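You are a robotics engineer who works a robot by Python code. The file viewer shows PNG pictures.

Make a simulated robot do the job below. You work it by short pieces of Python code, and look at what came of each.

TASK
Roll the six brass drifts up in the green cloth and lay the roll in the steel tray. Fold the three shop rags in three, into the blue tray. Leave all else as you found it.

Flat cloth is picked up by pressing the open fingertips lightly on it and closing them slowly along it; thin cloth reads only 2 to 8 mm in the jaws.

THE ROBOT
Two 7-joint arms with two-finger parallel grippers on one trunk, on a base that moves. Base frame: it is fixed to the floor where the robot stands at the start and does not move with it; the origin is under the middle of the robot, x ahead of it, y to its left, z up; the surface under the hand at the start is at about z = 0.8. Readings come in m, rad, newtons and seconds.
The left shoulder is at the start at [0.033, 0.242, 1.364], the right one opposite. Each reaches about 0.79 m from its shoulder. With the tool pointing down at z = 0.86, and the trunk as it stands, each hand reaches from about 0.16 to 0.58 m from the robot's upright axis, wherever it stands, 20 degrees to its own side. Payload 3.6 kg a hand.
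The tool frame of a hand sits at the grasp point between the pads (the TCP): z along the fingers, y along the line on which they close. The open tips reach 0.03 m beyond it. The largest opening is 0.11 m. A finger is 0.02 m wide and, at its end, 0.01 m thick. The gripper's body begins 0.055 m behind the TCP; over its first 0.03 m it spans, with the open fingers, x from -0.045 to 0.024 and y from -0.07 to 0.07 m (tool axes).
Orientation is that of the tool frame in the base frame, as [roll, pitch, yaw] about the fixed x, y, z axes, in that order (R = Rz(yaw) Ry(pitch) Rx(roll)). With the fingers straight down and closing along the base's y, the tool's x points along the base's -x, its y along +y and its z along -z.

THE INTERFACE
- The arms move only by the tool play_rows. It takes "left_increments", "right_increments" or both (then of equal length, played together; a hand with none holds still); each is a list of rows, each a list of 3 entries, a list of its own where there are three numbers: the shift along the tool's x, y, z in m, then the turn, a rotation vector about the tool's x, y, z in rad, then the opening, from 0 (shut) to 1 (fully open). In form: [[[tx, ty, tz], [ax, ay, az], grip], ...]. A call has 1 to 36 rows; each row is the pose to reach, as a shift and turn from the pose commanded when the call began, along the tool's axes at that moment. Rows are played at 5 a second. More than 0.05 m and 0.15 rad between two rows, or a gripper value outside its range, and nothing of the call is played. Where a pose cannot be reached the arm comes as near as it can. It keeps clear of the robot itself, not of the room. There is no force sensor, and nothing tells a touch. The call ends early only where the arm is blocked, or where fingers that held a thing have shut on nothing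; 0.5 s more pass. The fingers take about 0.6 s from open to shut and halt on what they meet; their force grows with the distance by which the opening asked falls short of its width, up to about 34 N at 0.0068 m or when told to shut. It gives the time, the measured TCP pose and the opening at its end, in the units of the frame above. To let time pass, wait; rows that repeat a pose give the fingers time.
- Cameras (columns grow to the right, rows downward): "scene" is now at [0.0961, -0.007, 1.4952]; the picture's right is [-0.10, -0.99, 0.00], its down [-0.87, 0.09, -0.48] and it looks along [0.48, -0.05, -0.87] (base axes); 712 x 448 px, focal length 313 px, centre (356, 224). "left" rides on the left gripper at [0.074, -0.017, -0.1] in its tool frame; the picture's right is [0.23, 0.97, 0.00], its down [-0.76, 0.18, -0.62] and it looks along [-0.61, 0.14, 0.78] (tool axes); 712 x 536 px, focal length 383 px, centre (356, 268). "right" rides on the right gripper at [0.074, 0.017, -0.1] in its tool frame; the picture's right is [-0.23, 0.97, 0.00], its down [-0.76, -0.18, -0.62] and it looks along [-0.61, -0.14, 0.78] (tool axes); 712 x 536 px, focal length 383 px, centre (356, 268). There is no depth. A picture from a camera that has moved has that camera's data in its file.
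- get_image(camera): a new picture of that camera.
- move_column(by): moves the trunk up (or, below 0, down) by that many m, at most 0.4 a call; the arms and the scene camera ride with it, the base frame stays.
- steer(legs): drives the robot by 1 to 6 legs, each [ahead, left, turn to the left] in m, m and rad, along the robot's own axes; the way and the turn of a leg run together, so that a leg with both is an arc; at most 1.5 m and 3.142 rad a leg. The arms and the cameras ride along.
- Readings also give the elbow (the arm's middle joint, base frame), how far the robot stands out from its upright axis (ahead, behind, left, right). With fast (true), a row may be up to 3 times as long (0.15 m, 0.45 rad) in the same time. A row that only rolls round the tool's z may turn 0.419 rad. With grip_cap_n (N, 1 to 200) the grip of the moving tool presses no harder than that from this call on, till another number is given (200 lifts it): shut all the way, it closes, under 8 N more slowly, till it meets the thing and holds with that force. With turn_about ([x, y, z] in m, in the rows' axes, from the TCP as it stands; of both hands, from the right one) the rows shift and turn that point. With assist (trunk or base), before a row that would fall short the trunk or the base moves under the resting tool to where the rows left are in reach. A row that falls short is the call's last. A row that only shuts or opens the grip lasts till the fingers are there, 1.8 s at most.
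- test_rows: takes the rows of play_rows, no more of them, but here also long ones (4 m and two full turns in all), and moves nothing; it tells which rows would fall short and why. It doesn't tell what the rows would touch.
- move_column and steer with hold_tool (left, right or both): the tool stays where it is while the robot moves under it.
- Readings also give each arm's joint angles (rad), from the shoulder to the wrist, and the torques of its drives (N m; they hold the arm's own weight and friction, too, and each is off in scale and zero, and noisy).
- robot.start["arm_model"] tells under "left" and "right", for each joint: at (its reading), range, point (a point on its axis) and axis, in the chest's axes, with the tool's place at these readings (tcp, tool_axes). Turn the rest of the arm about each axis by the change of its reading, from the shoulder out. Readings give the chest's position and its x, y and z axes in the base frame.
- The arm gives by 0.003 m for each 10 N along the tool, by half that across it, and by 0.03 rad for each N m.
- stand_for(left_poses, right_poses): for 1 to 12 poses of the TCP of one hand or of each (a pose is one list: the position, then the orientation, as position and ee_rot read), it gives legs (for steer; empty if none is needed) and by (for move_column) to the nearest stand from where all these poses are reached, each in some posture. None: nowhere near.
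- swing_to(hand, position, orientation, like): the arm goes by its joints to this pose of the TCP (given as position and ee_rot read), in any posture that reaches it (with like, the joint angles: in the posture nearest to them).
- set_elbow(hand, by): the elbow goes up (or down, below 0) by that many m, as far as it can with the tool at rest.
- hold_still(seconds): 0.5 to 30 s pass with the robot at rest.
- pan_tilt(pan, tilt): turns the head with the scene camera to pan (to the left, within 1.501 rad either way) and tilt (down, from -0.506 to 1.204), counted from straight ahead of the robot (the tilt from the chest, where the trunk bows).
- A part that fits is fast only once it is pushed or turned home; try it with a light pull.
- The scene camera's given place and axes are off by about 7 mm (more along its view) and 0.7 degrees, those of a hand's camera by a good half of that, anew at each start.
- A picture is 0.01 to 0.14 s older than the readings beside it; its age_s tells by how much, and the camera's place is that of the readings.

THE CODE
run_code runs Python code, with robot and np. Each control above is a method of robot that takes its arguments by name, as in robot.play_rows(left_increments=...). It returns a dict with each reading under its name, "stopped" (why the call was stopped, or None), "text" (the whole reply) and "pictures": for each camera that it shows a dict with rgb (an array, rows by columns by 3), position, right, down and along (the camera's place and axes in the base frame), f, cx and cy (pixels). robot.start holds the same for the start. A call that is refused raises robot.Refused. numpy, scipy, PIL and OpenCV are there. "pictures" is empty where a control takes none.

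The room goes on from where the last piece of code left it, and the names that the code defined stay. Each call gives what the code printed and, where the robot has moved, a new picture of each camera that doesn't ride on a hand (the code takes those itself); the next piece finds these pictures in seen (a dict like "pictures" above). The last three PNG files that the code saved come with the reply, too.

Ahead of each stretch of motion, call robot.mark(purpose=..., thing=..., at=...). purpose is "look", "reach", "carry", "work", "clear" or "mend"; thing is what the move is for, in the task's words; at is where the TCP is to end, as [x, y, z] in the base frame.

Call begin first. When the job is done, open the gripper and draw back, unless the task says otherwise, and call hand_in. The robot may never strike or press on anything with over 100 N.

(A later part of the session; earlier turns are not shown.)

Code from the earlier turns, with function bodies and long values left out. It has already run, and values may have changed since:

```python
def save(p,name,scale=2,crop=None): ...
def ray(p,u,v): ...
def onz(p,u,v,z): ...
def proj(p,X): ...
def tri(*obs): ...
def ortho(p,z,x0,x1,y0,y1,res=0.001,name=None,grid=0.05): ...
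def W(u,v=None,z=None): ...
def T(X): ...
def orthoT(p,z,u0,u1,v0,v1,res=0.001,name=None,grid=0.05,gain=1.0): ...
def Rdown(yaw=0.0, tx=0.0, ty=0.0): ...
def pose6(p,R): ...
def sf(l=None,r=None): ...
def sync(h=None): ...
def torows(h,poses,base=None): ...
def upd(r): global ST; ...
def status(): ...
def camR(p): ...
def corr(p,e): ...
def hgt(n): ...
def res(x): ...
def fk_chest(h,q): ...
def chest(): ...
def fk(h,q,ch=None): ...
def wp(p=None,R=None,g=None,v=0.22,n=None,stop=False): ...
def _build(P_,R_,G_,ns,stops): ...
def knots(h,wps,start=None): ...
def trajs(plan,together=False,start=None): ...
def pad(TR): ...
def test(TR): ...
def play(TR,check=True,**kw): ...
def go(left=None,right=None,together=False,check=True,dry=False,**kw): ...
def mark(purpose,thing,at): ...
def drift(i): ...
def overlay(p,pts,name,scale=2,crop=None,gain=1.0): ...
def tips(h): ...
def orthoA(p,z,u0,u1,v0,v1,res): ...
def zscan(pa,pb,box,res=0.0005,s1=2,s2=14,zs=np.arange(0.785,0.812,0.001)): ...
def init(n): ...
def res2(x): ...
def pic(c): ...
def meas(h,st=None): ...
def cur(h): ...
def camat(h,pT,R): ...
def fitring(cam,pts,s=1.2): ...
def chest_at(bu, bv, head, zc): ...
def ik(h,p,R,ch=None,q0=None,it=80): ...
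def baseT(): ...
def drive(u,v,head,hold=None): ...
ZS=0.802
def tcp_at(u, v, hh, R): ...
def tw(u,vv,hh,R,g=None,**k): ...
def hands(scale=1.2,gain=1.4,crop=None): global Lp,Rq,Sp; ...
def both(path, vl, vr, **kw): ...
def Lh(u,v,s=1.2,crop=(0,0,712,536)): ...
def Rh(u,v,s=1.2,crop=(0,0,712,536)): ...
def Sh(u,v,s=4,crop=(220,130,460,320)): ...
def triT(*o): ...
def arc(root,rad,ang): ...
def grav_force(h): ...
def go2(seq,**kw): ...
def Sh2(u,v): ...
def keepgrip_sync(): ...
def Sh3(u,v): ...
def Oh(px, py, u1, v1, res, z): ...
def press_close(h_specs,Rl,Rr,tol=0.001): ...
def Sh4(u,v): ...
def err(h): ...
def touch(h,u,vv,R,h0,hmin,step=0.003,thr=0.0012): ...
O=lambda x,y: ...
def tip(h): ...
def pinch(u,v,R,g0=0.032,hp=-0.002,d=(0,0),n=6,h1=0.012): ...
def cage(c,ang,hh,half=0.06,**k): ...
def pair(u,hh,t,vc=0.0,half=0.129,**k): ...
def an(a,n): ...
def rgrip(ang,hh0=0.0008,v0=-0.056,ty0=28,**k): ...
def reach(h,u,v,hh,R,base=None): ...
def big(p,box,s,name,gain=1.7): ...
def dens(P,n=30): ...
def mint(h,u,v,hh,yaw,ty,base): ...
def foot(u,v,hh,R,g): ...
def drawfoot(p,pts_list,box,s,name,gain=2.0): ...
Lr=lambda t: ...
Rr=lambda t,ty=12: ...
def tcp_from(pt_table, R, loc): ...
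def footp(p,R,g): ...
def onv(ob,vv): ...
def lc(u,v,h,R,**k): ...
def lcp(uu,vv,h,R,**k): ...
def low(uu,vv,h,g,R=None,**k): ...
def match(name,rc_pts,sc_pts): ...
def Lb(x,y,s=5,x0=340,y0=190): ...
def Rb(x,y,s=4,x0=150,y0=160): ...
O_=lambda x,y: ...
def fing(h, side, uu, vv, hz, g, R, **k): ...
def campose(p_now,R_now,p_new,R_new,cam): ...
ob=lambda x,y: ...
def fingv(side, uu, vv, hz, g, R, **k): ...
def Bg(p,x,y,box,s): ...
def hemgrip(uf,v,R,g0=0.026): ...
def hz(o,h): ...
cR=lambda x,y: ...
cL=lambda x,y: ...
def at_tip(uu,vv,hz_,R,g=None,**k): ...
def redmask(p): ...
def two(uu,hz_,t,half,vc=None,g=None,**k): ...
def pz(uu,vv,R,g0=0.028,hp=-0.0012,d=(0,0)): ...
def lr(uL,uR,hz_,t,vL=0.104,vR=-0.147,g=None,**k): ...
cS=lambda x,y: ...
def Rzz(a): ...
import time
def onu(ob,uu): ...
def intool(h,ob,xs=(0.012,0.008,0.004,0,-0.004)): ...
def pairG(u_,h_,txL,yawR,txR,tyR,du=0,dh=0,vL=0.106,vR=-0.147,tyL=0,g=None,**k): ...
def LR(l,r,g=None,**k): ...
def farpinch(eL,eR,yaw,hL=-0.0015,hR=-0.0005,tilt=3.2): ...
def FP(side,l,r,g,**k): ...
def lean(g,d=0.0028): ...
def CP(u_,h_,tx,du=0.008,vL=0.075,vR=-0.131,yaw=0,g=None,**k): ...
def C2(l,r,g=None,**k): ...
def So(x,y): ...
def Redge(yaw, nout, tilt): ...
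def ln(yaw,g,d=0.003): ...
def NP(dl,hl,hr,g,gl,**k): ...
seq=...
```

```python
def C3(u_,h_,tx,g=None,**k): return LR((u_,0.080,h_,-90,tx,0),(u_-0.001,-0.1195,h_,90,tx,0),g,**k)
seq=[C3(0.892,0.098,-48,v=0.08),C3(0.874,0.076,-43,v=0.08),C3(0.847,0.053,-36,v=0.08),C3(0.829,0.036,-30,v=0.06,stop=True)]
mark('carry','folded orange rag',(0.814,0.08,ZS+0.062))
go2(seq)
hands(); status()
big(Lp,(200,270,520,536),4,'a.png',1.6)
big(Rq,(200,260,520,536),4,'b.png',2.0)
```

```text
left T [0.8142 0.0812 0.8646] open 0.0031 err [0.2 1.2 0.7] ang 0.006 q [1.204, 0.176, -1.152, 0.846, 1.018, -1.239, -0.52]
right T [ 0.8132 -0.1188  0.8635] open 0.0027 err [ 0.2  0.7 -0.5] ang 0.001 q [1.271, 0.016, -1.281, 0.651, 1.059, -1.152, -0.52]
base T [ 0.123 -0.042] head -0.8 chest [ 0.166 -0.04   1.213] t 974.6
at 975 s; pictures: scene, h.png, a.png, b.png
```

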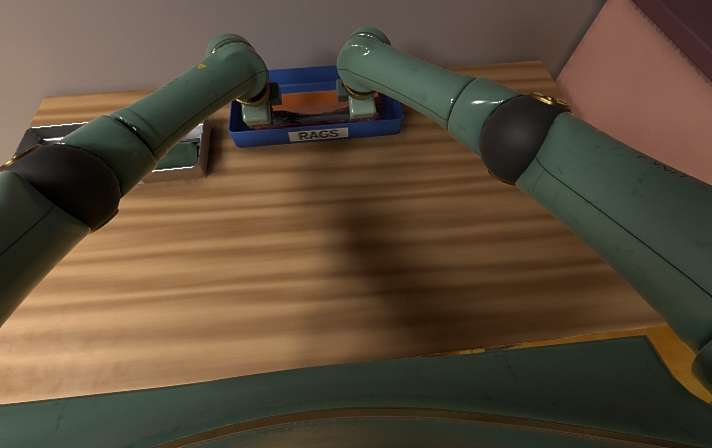

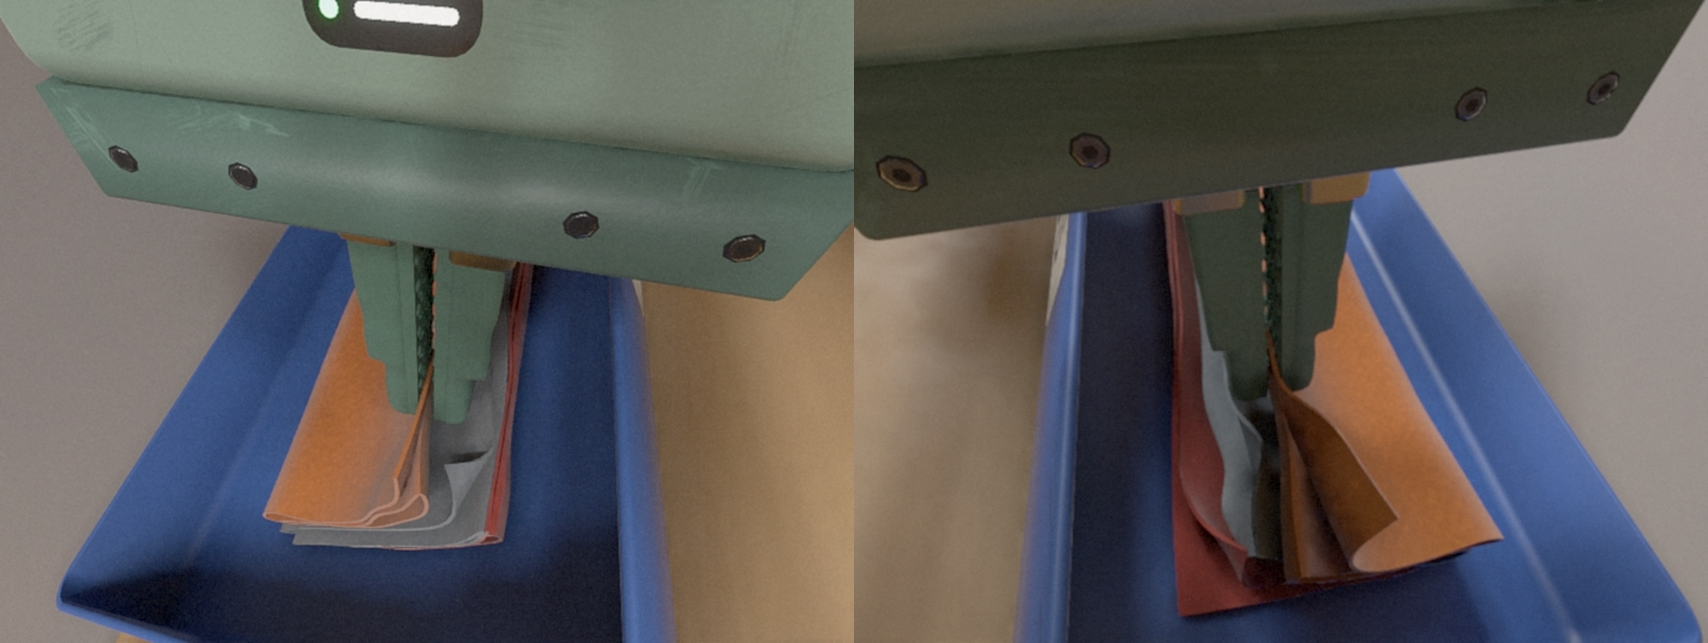

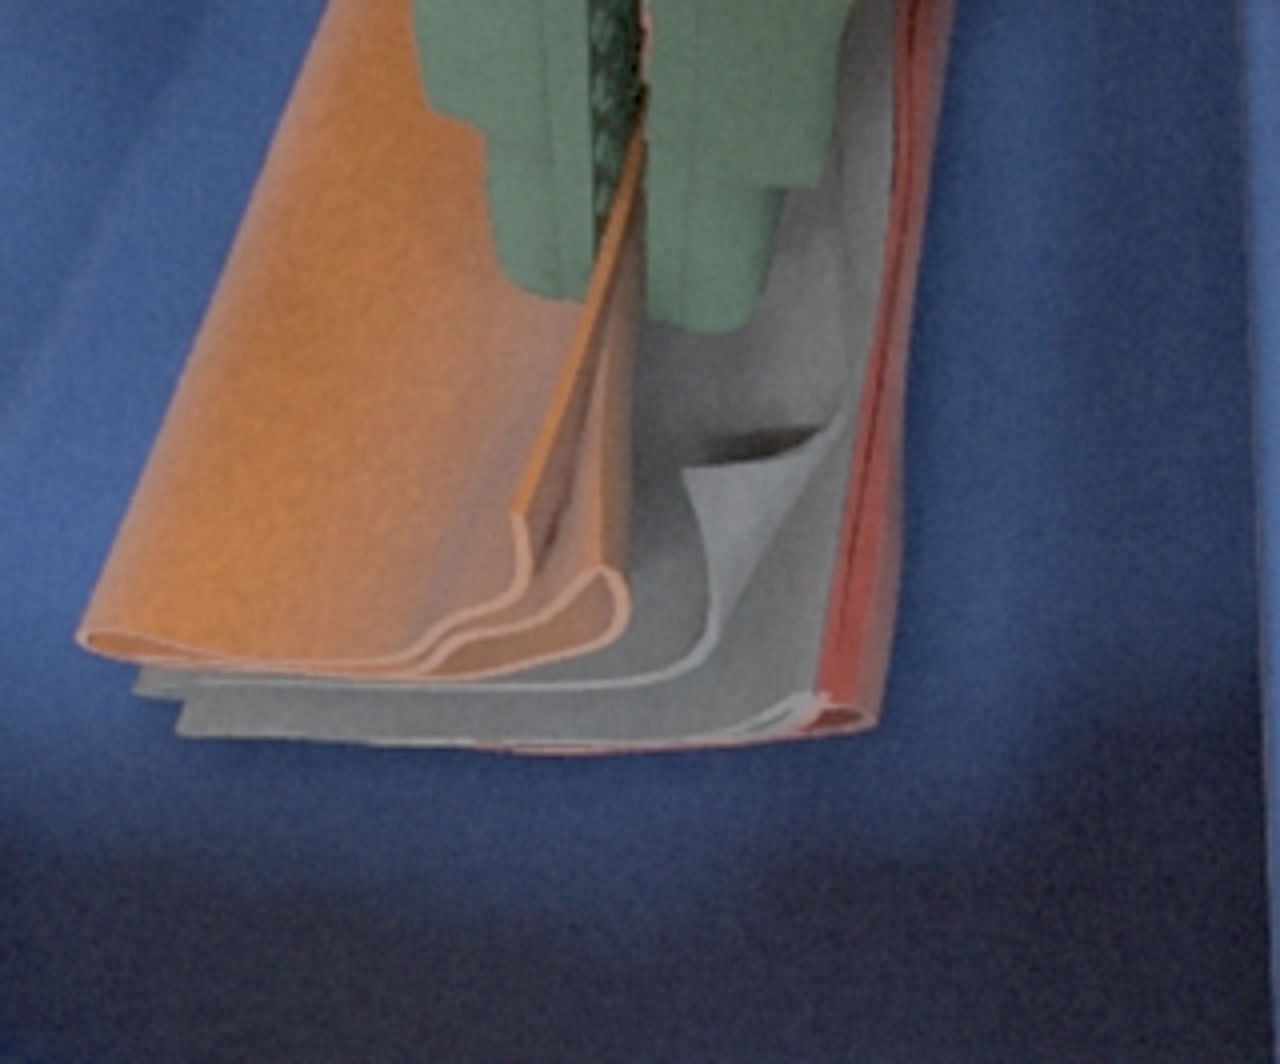

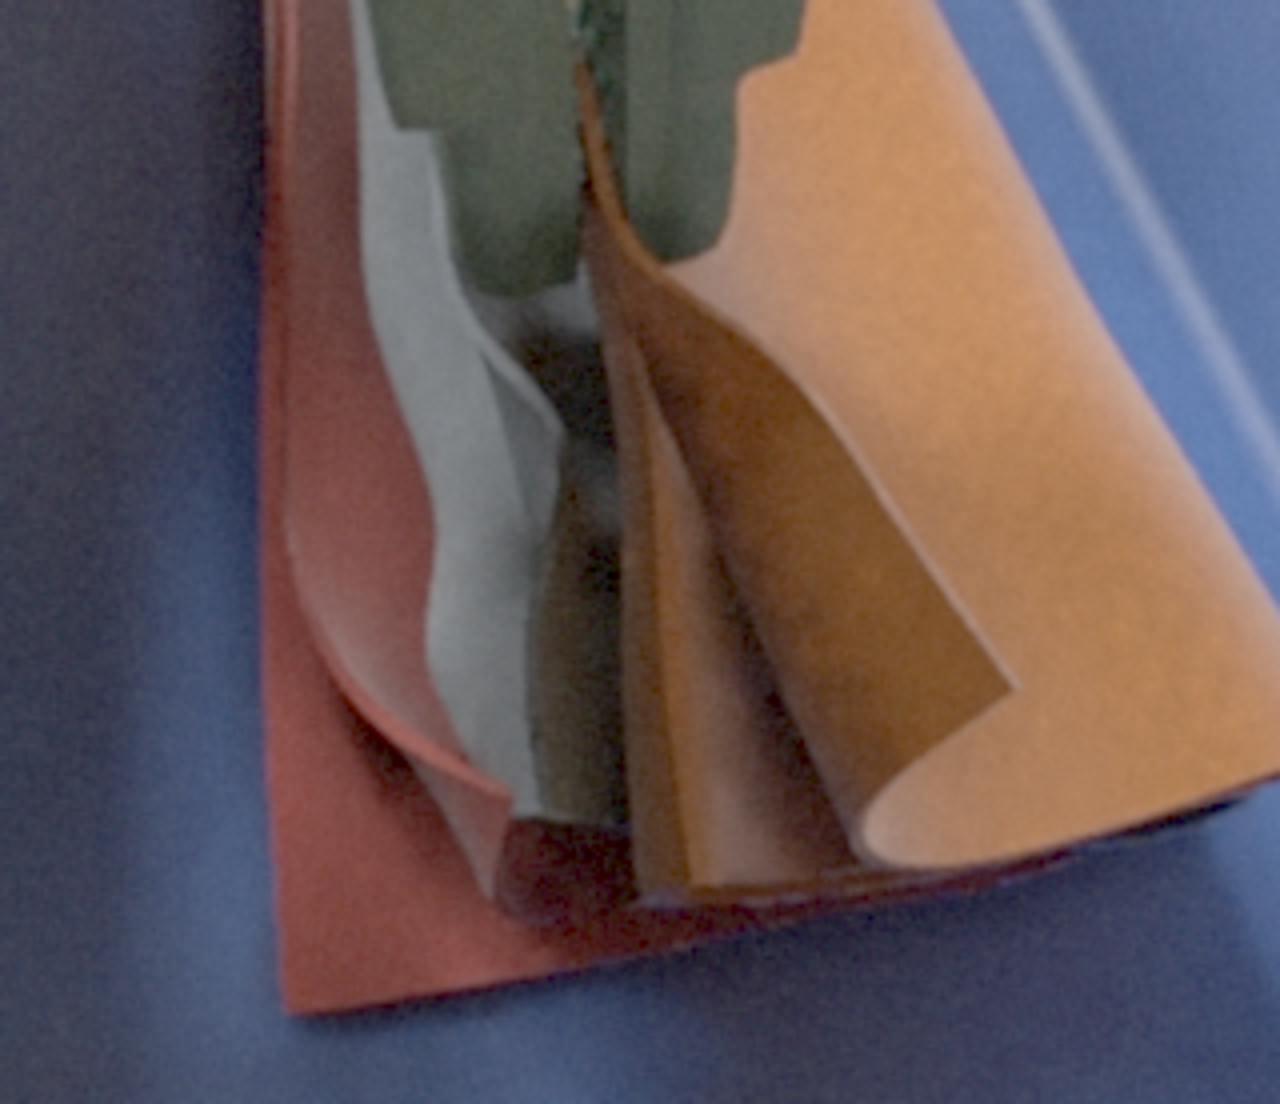

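```python
seq=[FP(1,(0.827,0.080,0.045,-90,-28,0),(0.826,-0.1195,0.046,90,-28,0),0.018,n=3),
     FP(1,(0.816,0.080,0.058,-90,-26,0),(0.815,-0.1195,0.059,90,-26,0),0.02,n=3),
     LR((0.80,0.082,0.095,-90,-26,0),(0.805,-0.13,0.09,90,-26,0),0.022,n=3,stop=True)]
mark('clear','folded orange rag',(0.787,0.082,ZS+0.122))
go2(seq)
hands(); status()
big(Lp,(150,230,520,536),3.5,'a.png',1.6)
big(Rq,(200,220,570,536),3.5,'b.png',2.0)
overlay(Sp,[],'s.png',6,crop=(210,50,420,150),gain=1.5)
```

```text
left T [0.7869 0.0831 0.9246] open 0.0215 err [0.1 1.1 0.7] ang 0.007 q [1.248, 0.288, -1.129, 1.134, 1.197, -1.56, -0.34]
right T [ 0.7925 -0.1301  0.9185] open 0.0207 err [ 0.7 -0.1 -0.5] ang 0.005 q [1.326, 0.164, -1.269, 0.963, 1.23, -1.442, -0.36]
base T [ 0.123 -0.042] head -0.8 chest [ 0.167 -0.04   1.213] t 976.9
at 977 s; pictures: scene, a.png, b.png, s.png
```

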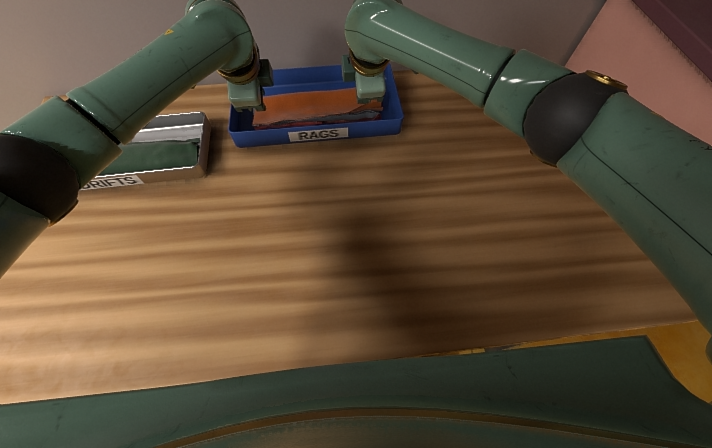

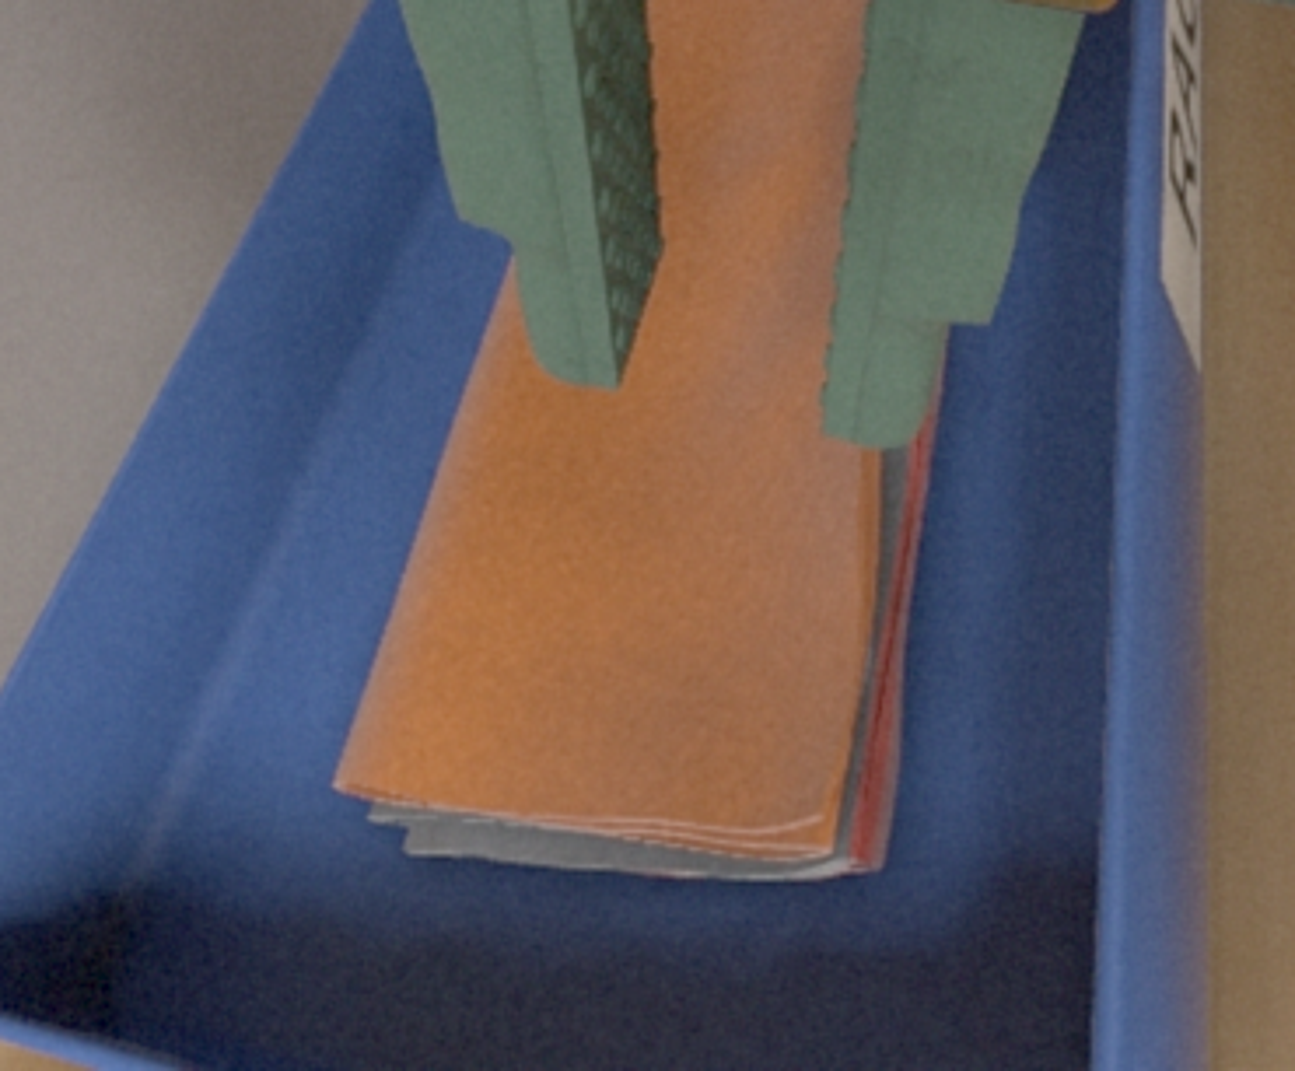

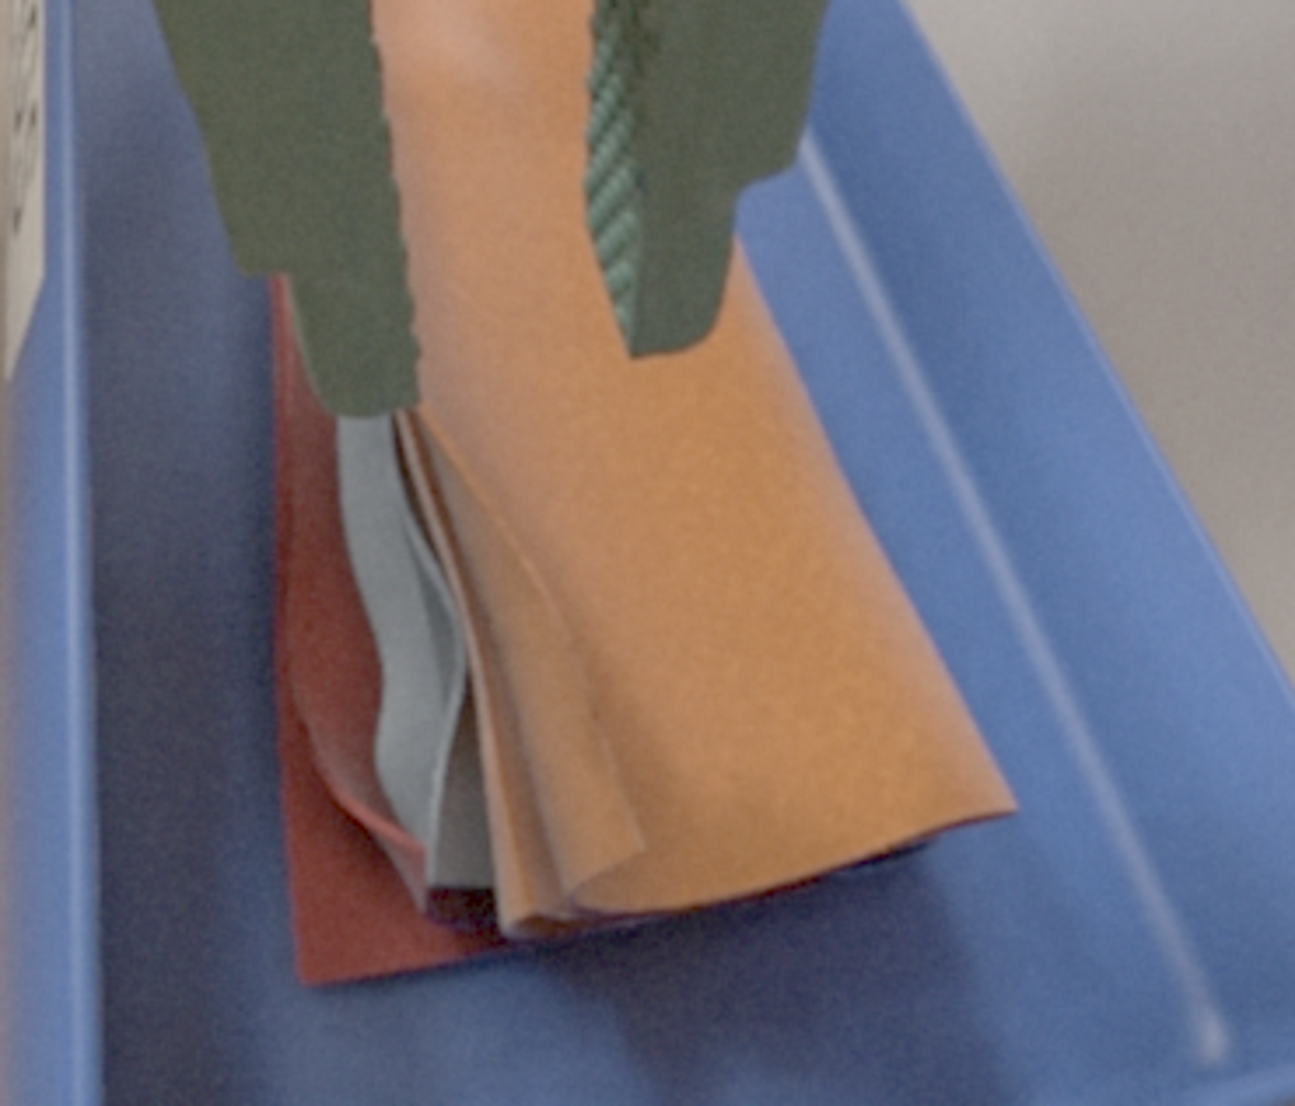

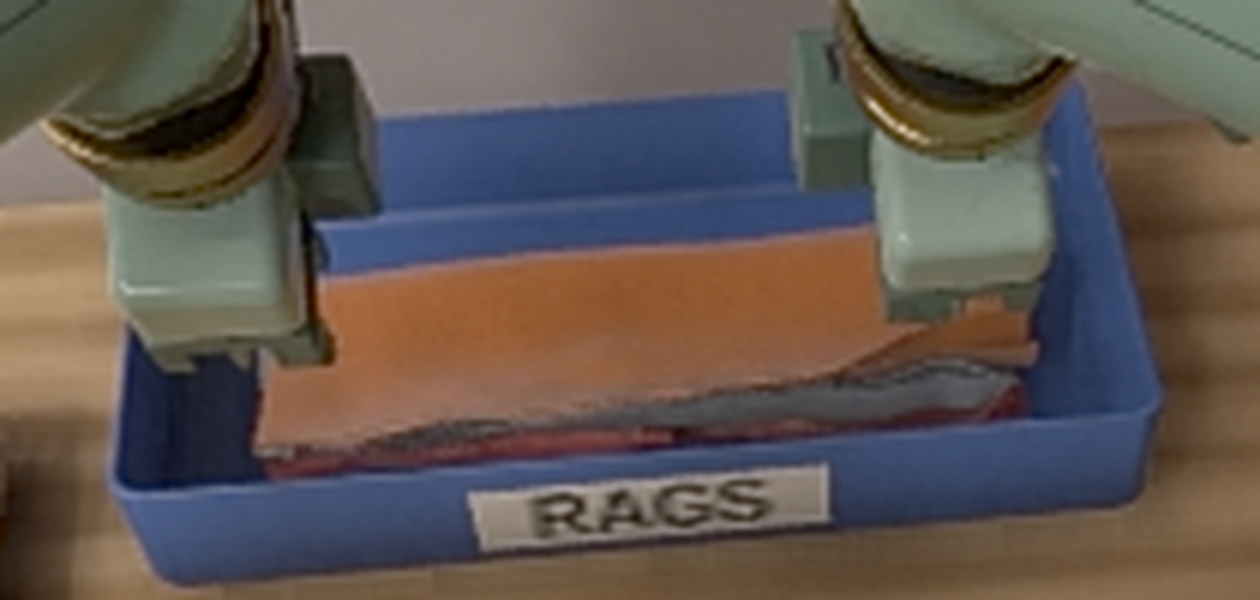

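```python
bR=(200,220,570,536); R7=Rq; S7=Sp
def Ss(x,y): return (S7,210+x/6,50+y/6)
print('near fold end',triT(Bg(R7,508,932,bR,3.5),Ss(1036,352)))
print('hem base end',triT(Bg(R7,565,900,bR,3.5),Ss(1030,338)))
for n_,xy in (('hem tip',(643,850)),('hem base',(565,900)),('far fold',(1018,810)),('mid end',(780,890)),('grey hem end',(432,885))):
    print(n_,[onv(Bg(R7,*xy,bR,3.5),vv).round(3).tolist() for vv in (-0.168,-0.172,-0.176)])
big(R7,(300,380,520,520),6,'b.png',2.0)
```

```text
near fold end (array([ 0.8227, -0.1787,  0.0319]), [0.5, 0.1])
hem base end (array([ 0.8303, -0.177 ,  0.0327]), [1.0, 0.1])
hem tip [[0.856, -0.168, 0.013], [0.844, -0.172, 0.031], [0.833, -0.176, 0.05]]
hem base [[0.856, -0.168, -0.013], [0.844, -0.172, 0.008], [0.833, -0.176, 0.029]]
far fold [[0.944, -0.168, 0.002], [0.923, -0.172, 0.021], [0.902, -0.176, 0.041]]
mid end [[0.914, -0.168, -0.035], [0.897, -0.172, -0.012], [0.879, -0.176, 0.012]]
grey hem end [[0.824, -0.168, 0.01], [0.815, -0.172, 0.029], [0.806, -0.176, 0.048]]
at 977 s; pictures: b.png
```

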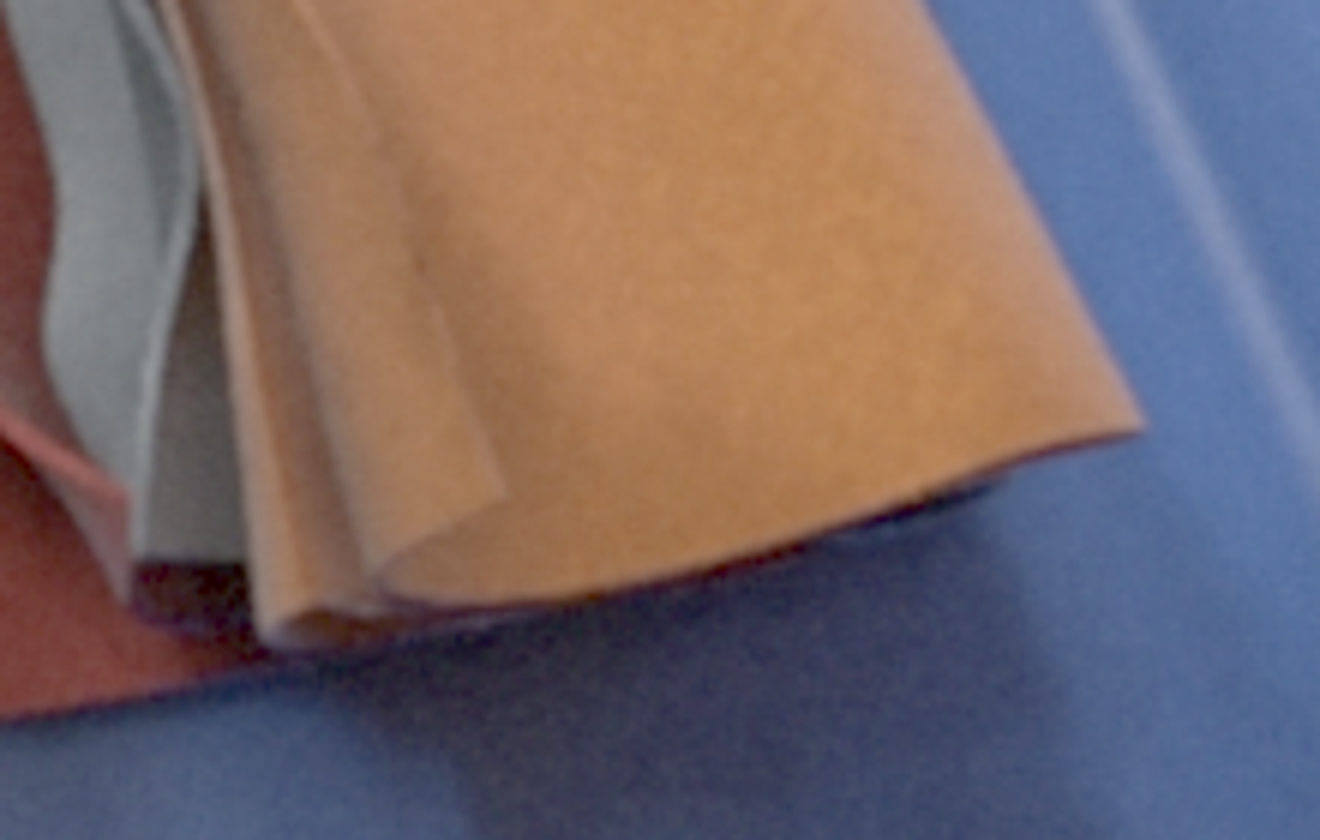

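```python
Ra=Rdown(90,-35,0); Rb=Rdown(90,-27,0)
Rw=[at_tip(0.846,-0.156,0.066,Ra,0.003,n=4),at_tip(0.853,-0.158,0.036,Ra,0.003,n=3),at_tip(0.826,-0.158,0.036,Rdown(90,-30,0),0.003,n=3),
    at_tip(0.816,-0.158,0.020,Rb,0.003,n=3,stop=True),at_tip(0.811,-0.158,0.045,Rb,0.006,n=3),at_tip(0.80,-0.15,0.09,Rb,0.03,n=3,stop=True)]
Lw=[at_tip(0.72,0.13,0.15,Rdown(-90,-18,0),0.05,n=6),at_tip(0.55,0.26,0.20,Rdown(-70,0,0),0.08,n=9,stop=True)]
go(Lw,Rw,dry=True)
mark('work','folded orange rag, smooth the corner',(0.802,-0.158,ZS+0.047))
go(Lw,Rw)
hands(); status()
big(Rq,(200,220,570,536),3.5,'b.png',2.0)
overlay(Sp,[],'s.png',6,crop=(210,50,420,150),gain=1.5)
```

```text
(True, 'every row is in reach', 19)
left T [0.5499 0.2604 1.0318] open 0.0803 err [-0.1  0.4 -0.2] ang 0.003 q [1.407, 1.119, -1.18, 2.039, 2.271, -2.164, 0.435]
right T [ 0.7866 -0.1496  0.9188] open 0.0304 err [0.3 0.4 0.1] ang 0.004 q [1.307, 0.243, -1.265, 1.07, 1.22, -1.449, -0.335]
base T [ 0.123 -0.042] head -0.8 chest [ 0.166 -0.04   1.213] t 981.0
at 981 s; pictures: scene, h.png, b.png, s.png
```

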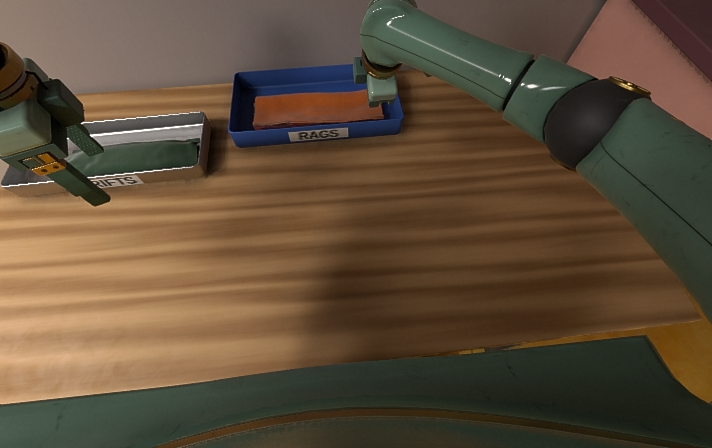

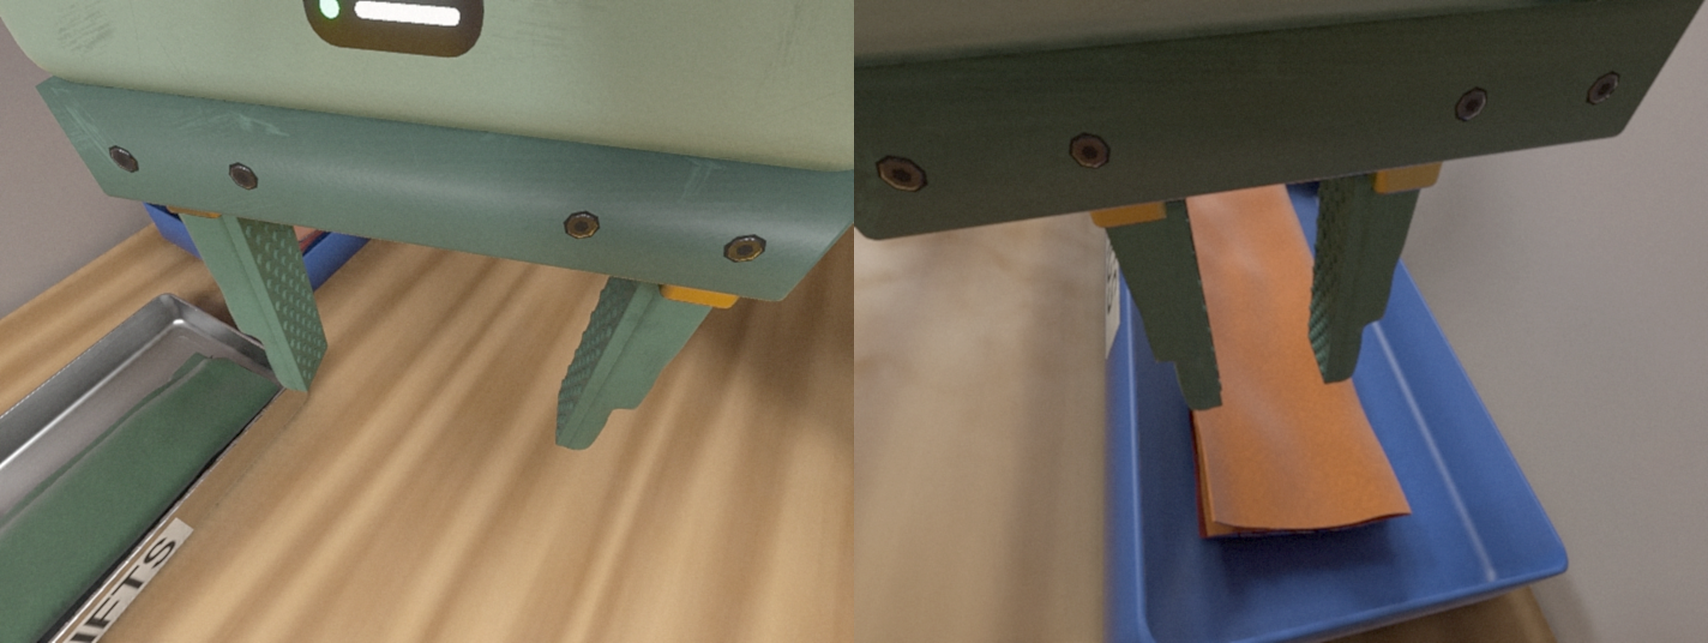

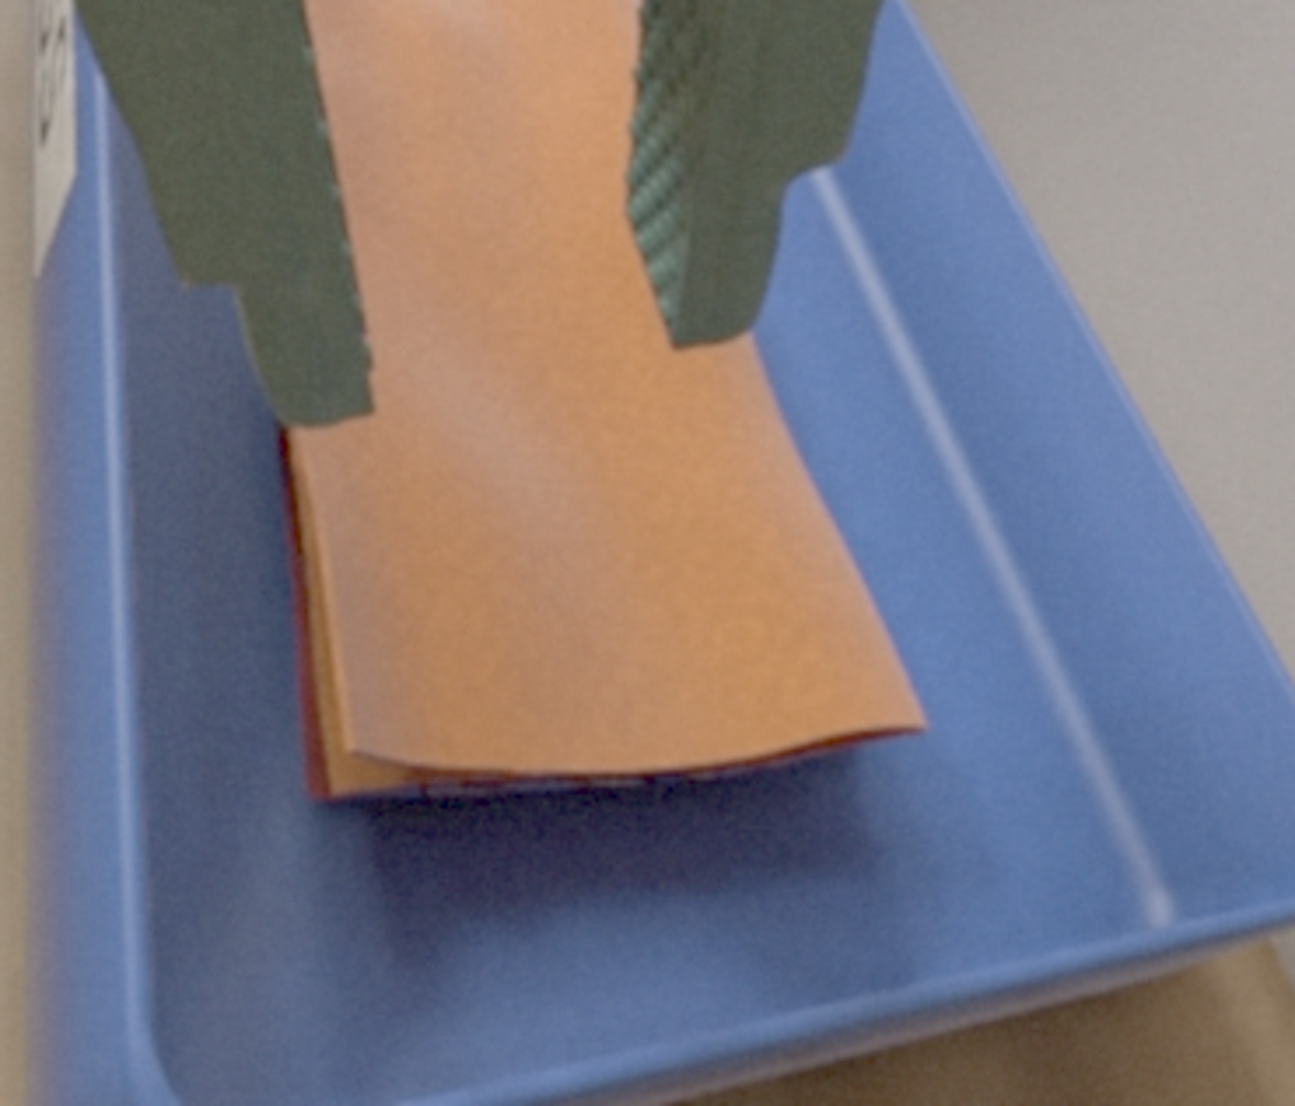

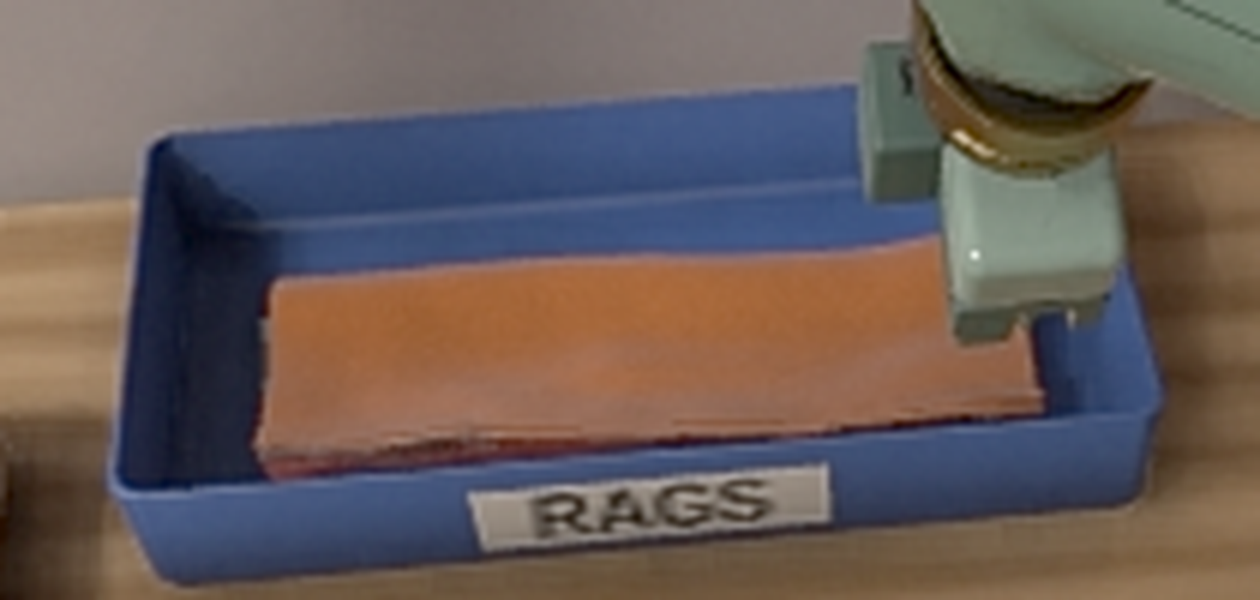

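```python
mark('clear','hands clear',(0.55,-0.33,ZS+0.23))
go(right=[at_tip(0.72,-0.20,0.15,Rdown(88,-18,0),0.05),at_tip(0.55,-0.33,0.20,Rdown(70,0,0),0.08,stop=True)])
hands(); status()
overlay(Sp,[],'s.png',3.4,crop=(0,40,430,220),gain=1.4)
big(Lp,(0,220,300,536),3.5,'a.png',1.5)
```

```text
left T [0.5498 0.2604 1.0319] open 0.0803 err [-0.2  0.4 -0.1] ang 0.003 q [1.407, 1.119, -1.18, 2.039, 2.271, -2.164, 0.435]
right T [ 0.55   -0.3293  1.0321] open 0.0803 err [0.  0.7 0.1] ang 0.004 q [1.503, 1.068, -1.302, 2.012, 2.25, -2.1, 0.415]
base T [ 0.123 -0.042] head -0.8 chest [ 0.166 -0.04   1.213] t 983.4
at 983 s; pictures: scene, h.png, s.png, a.png
```

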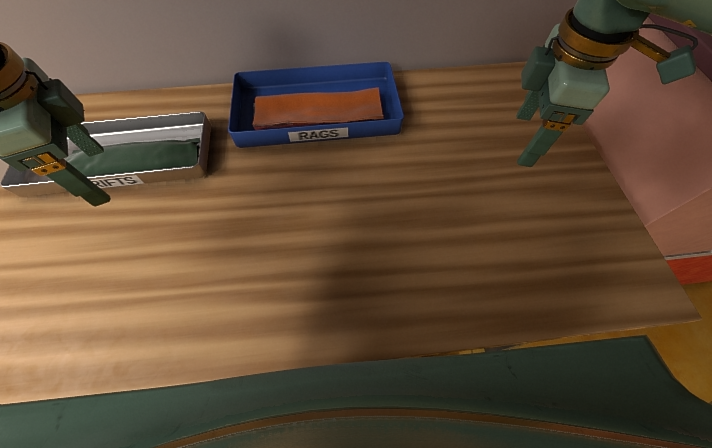

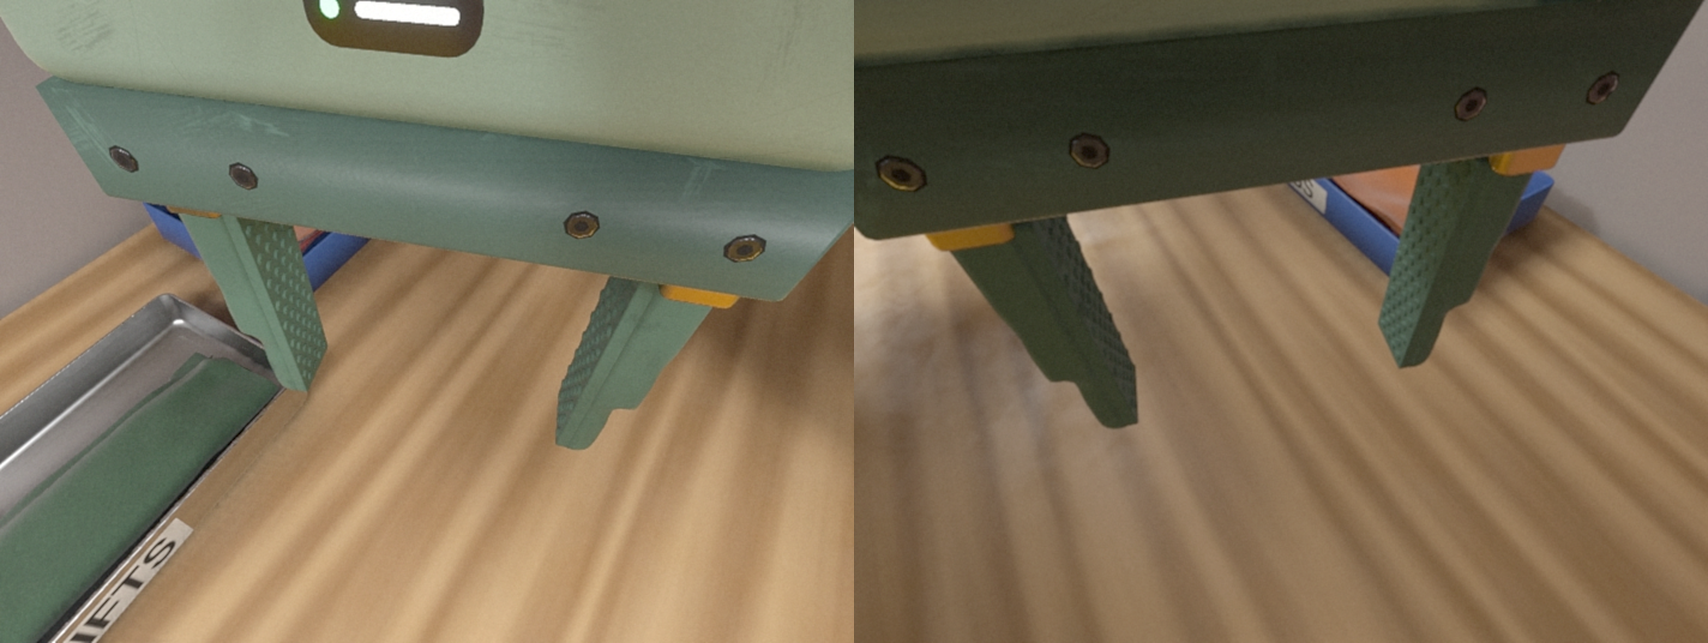

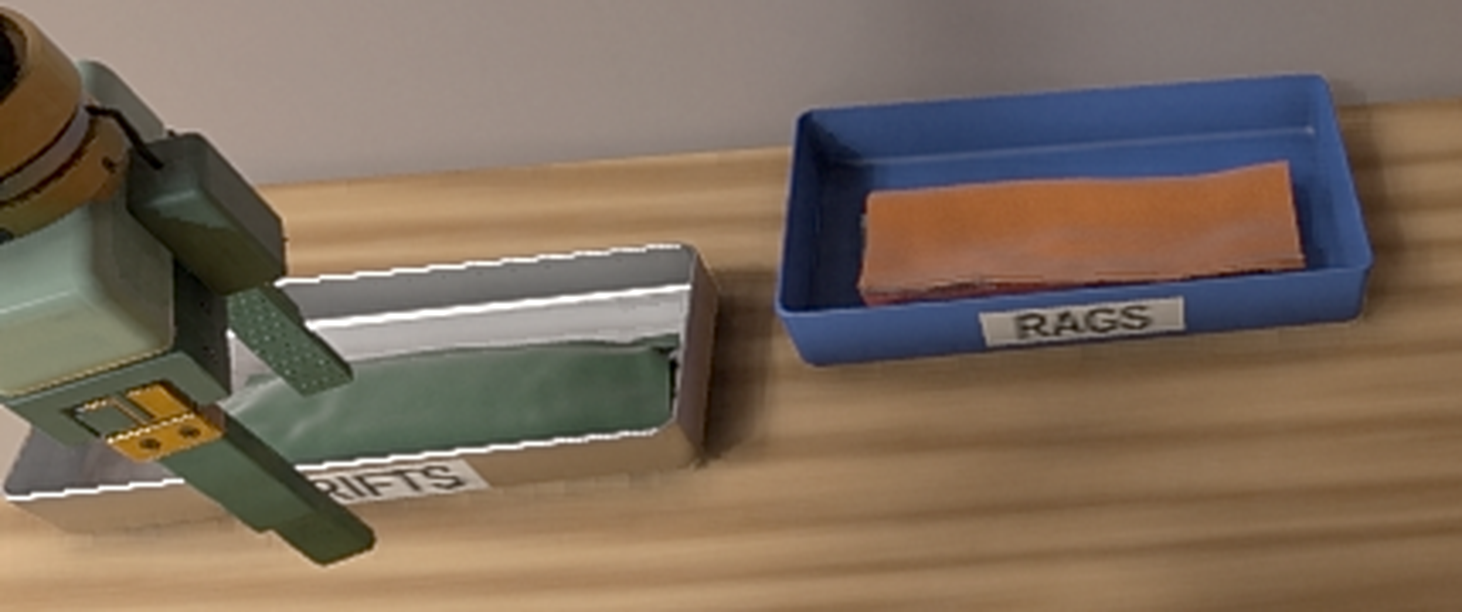

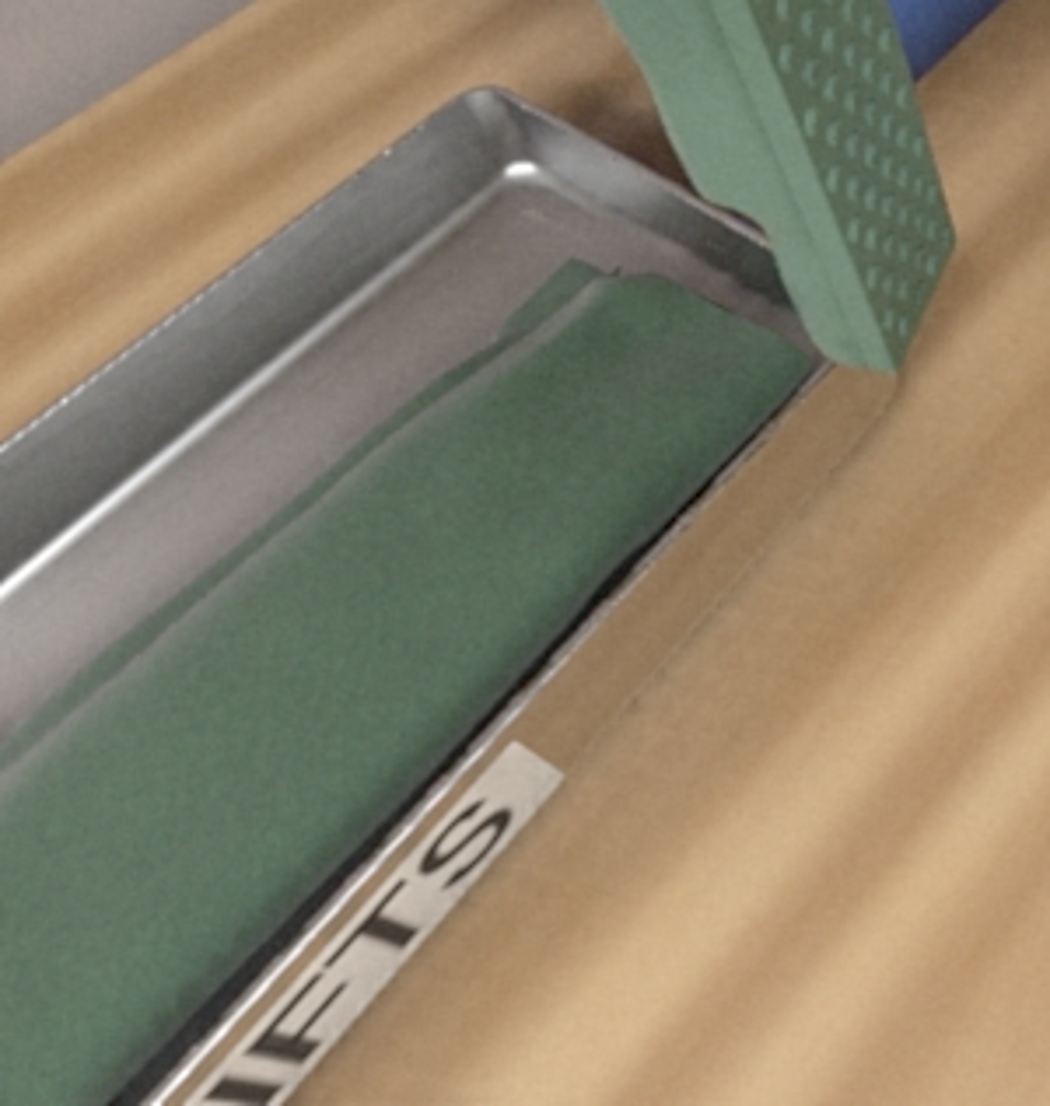

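Request:
hand_in()

```text
Handed in.
```

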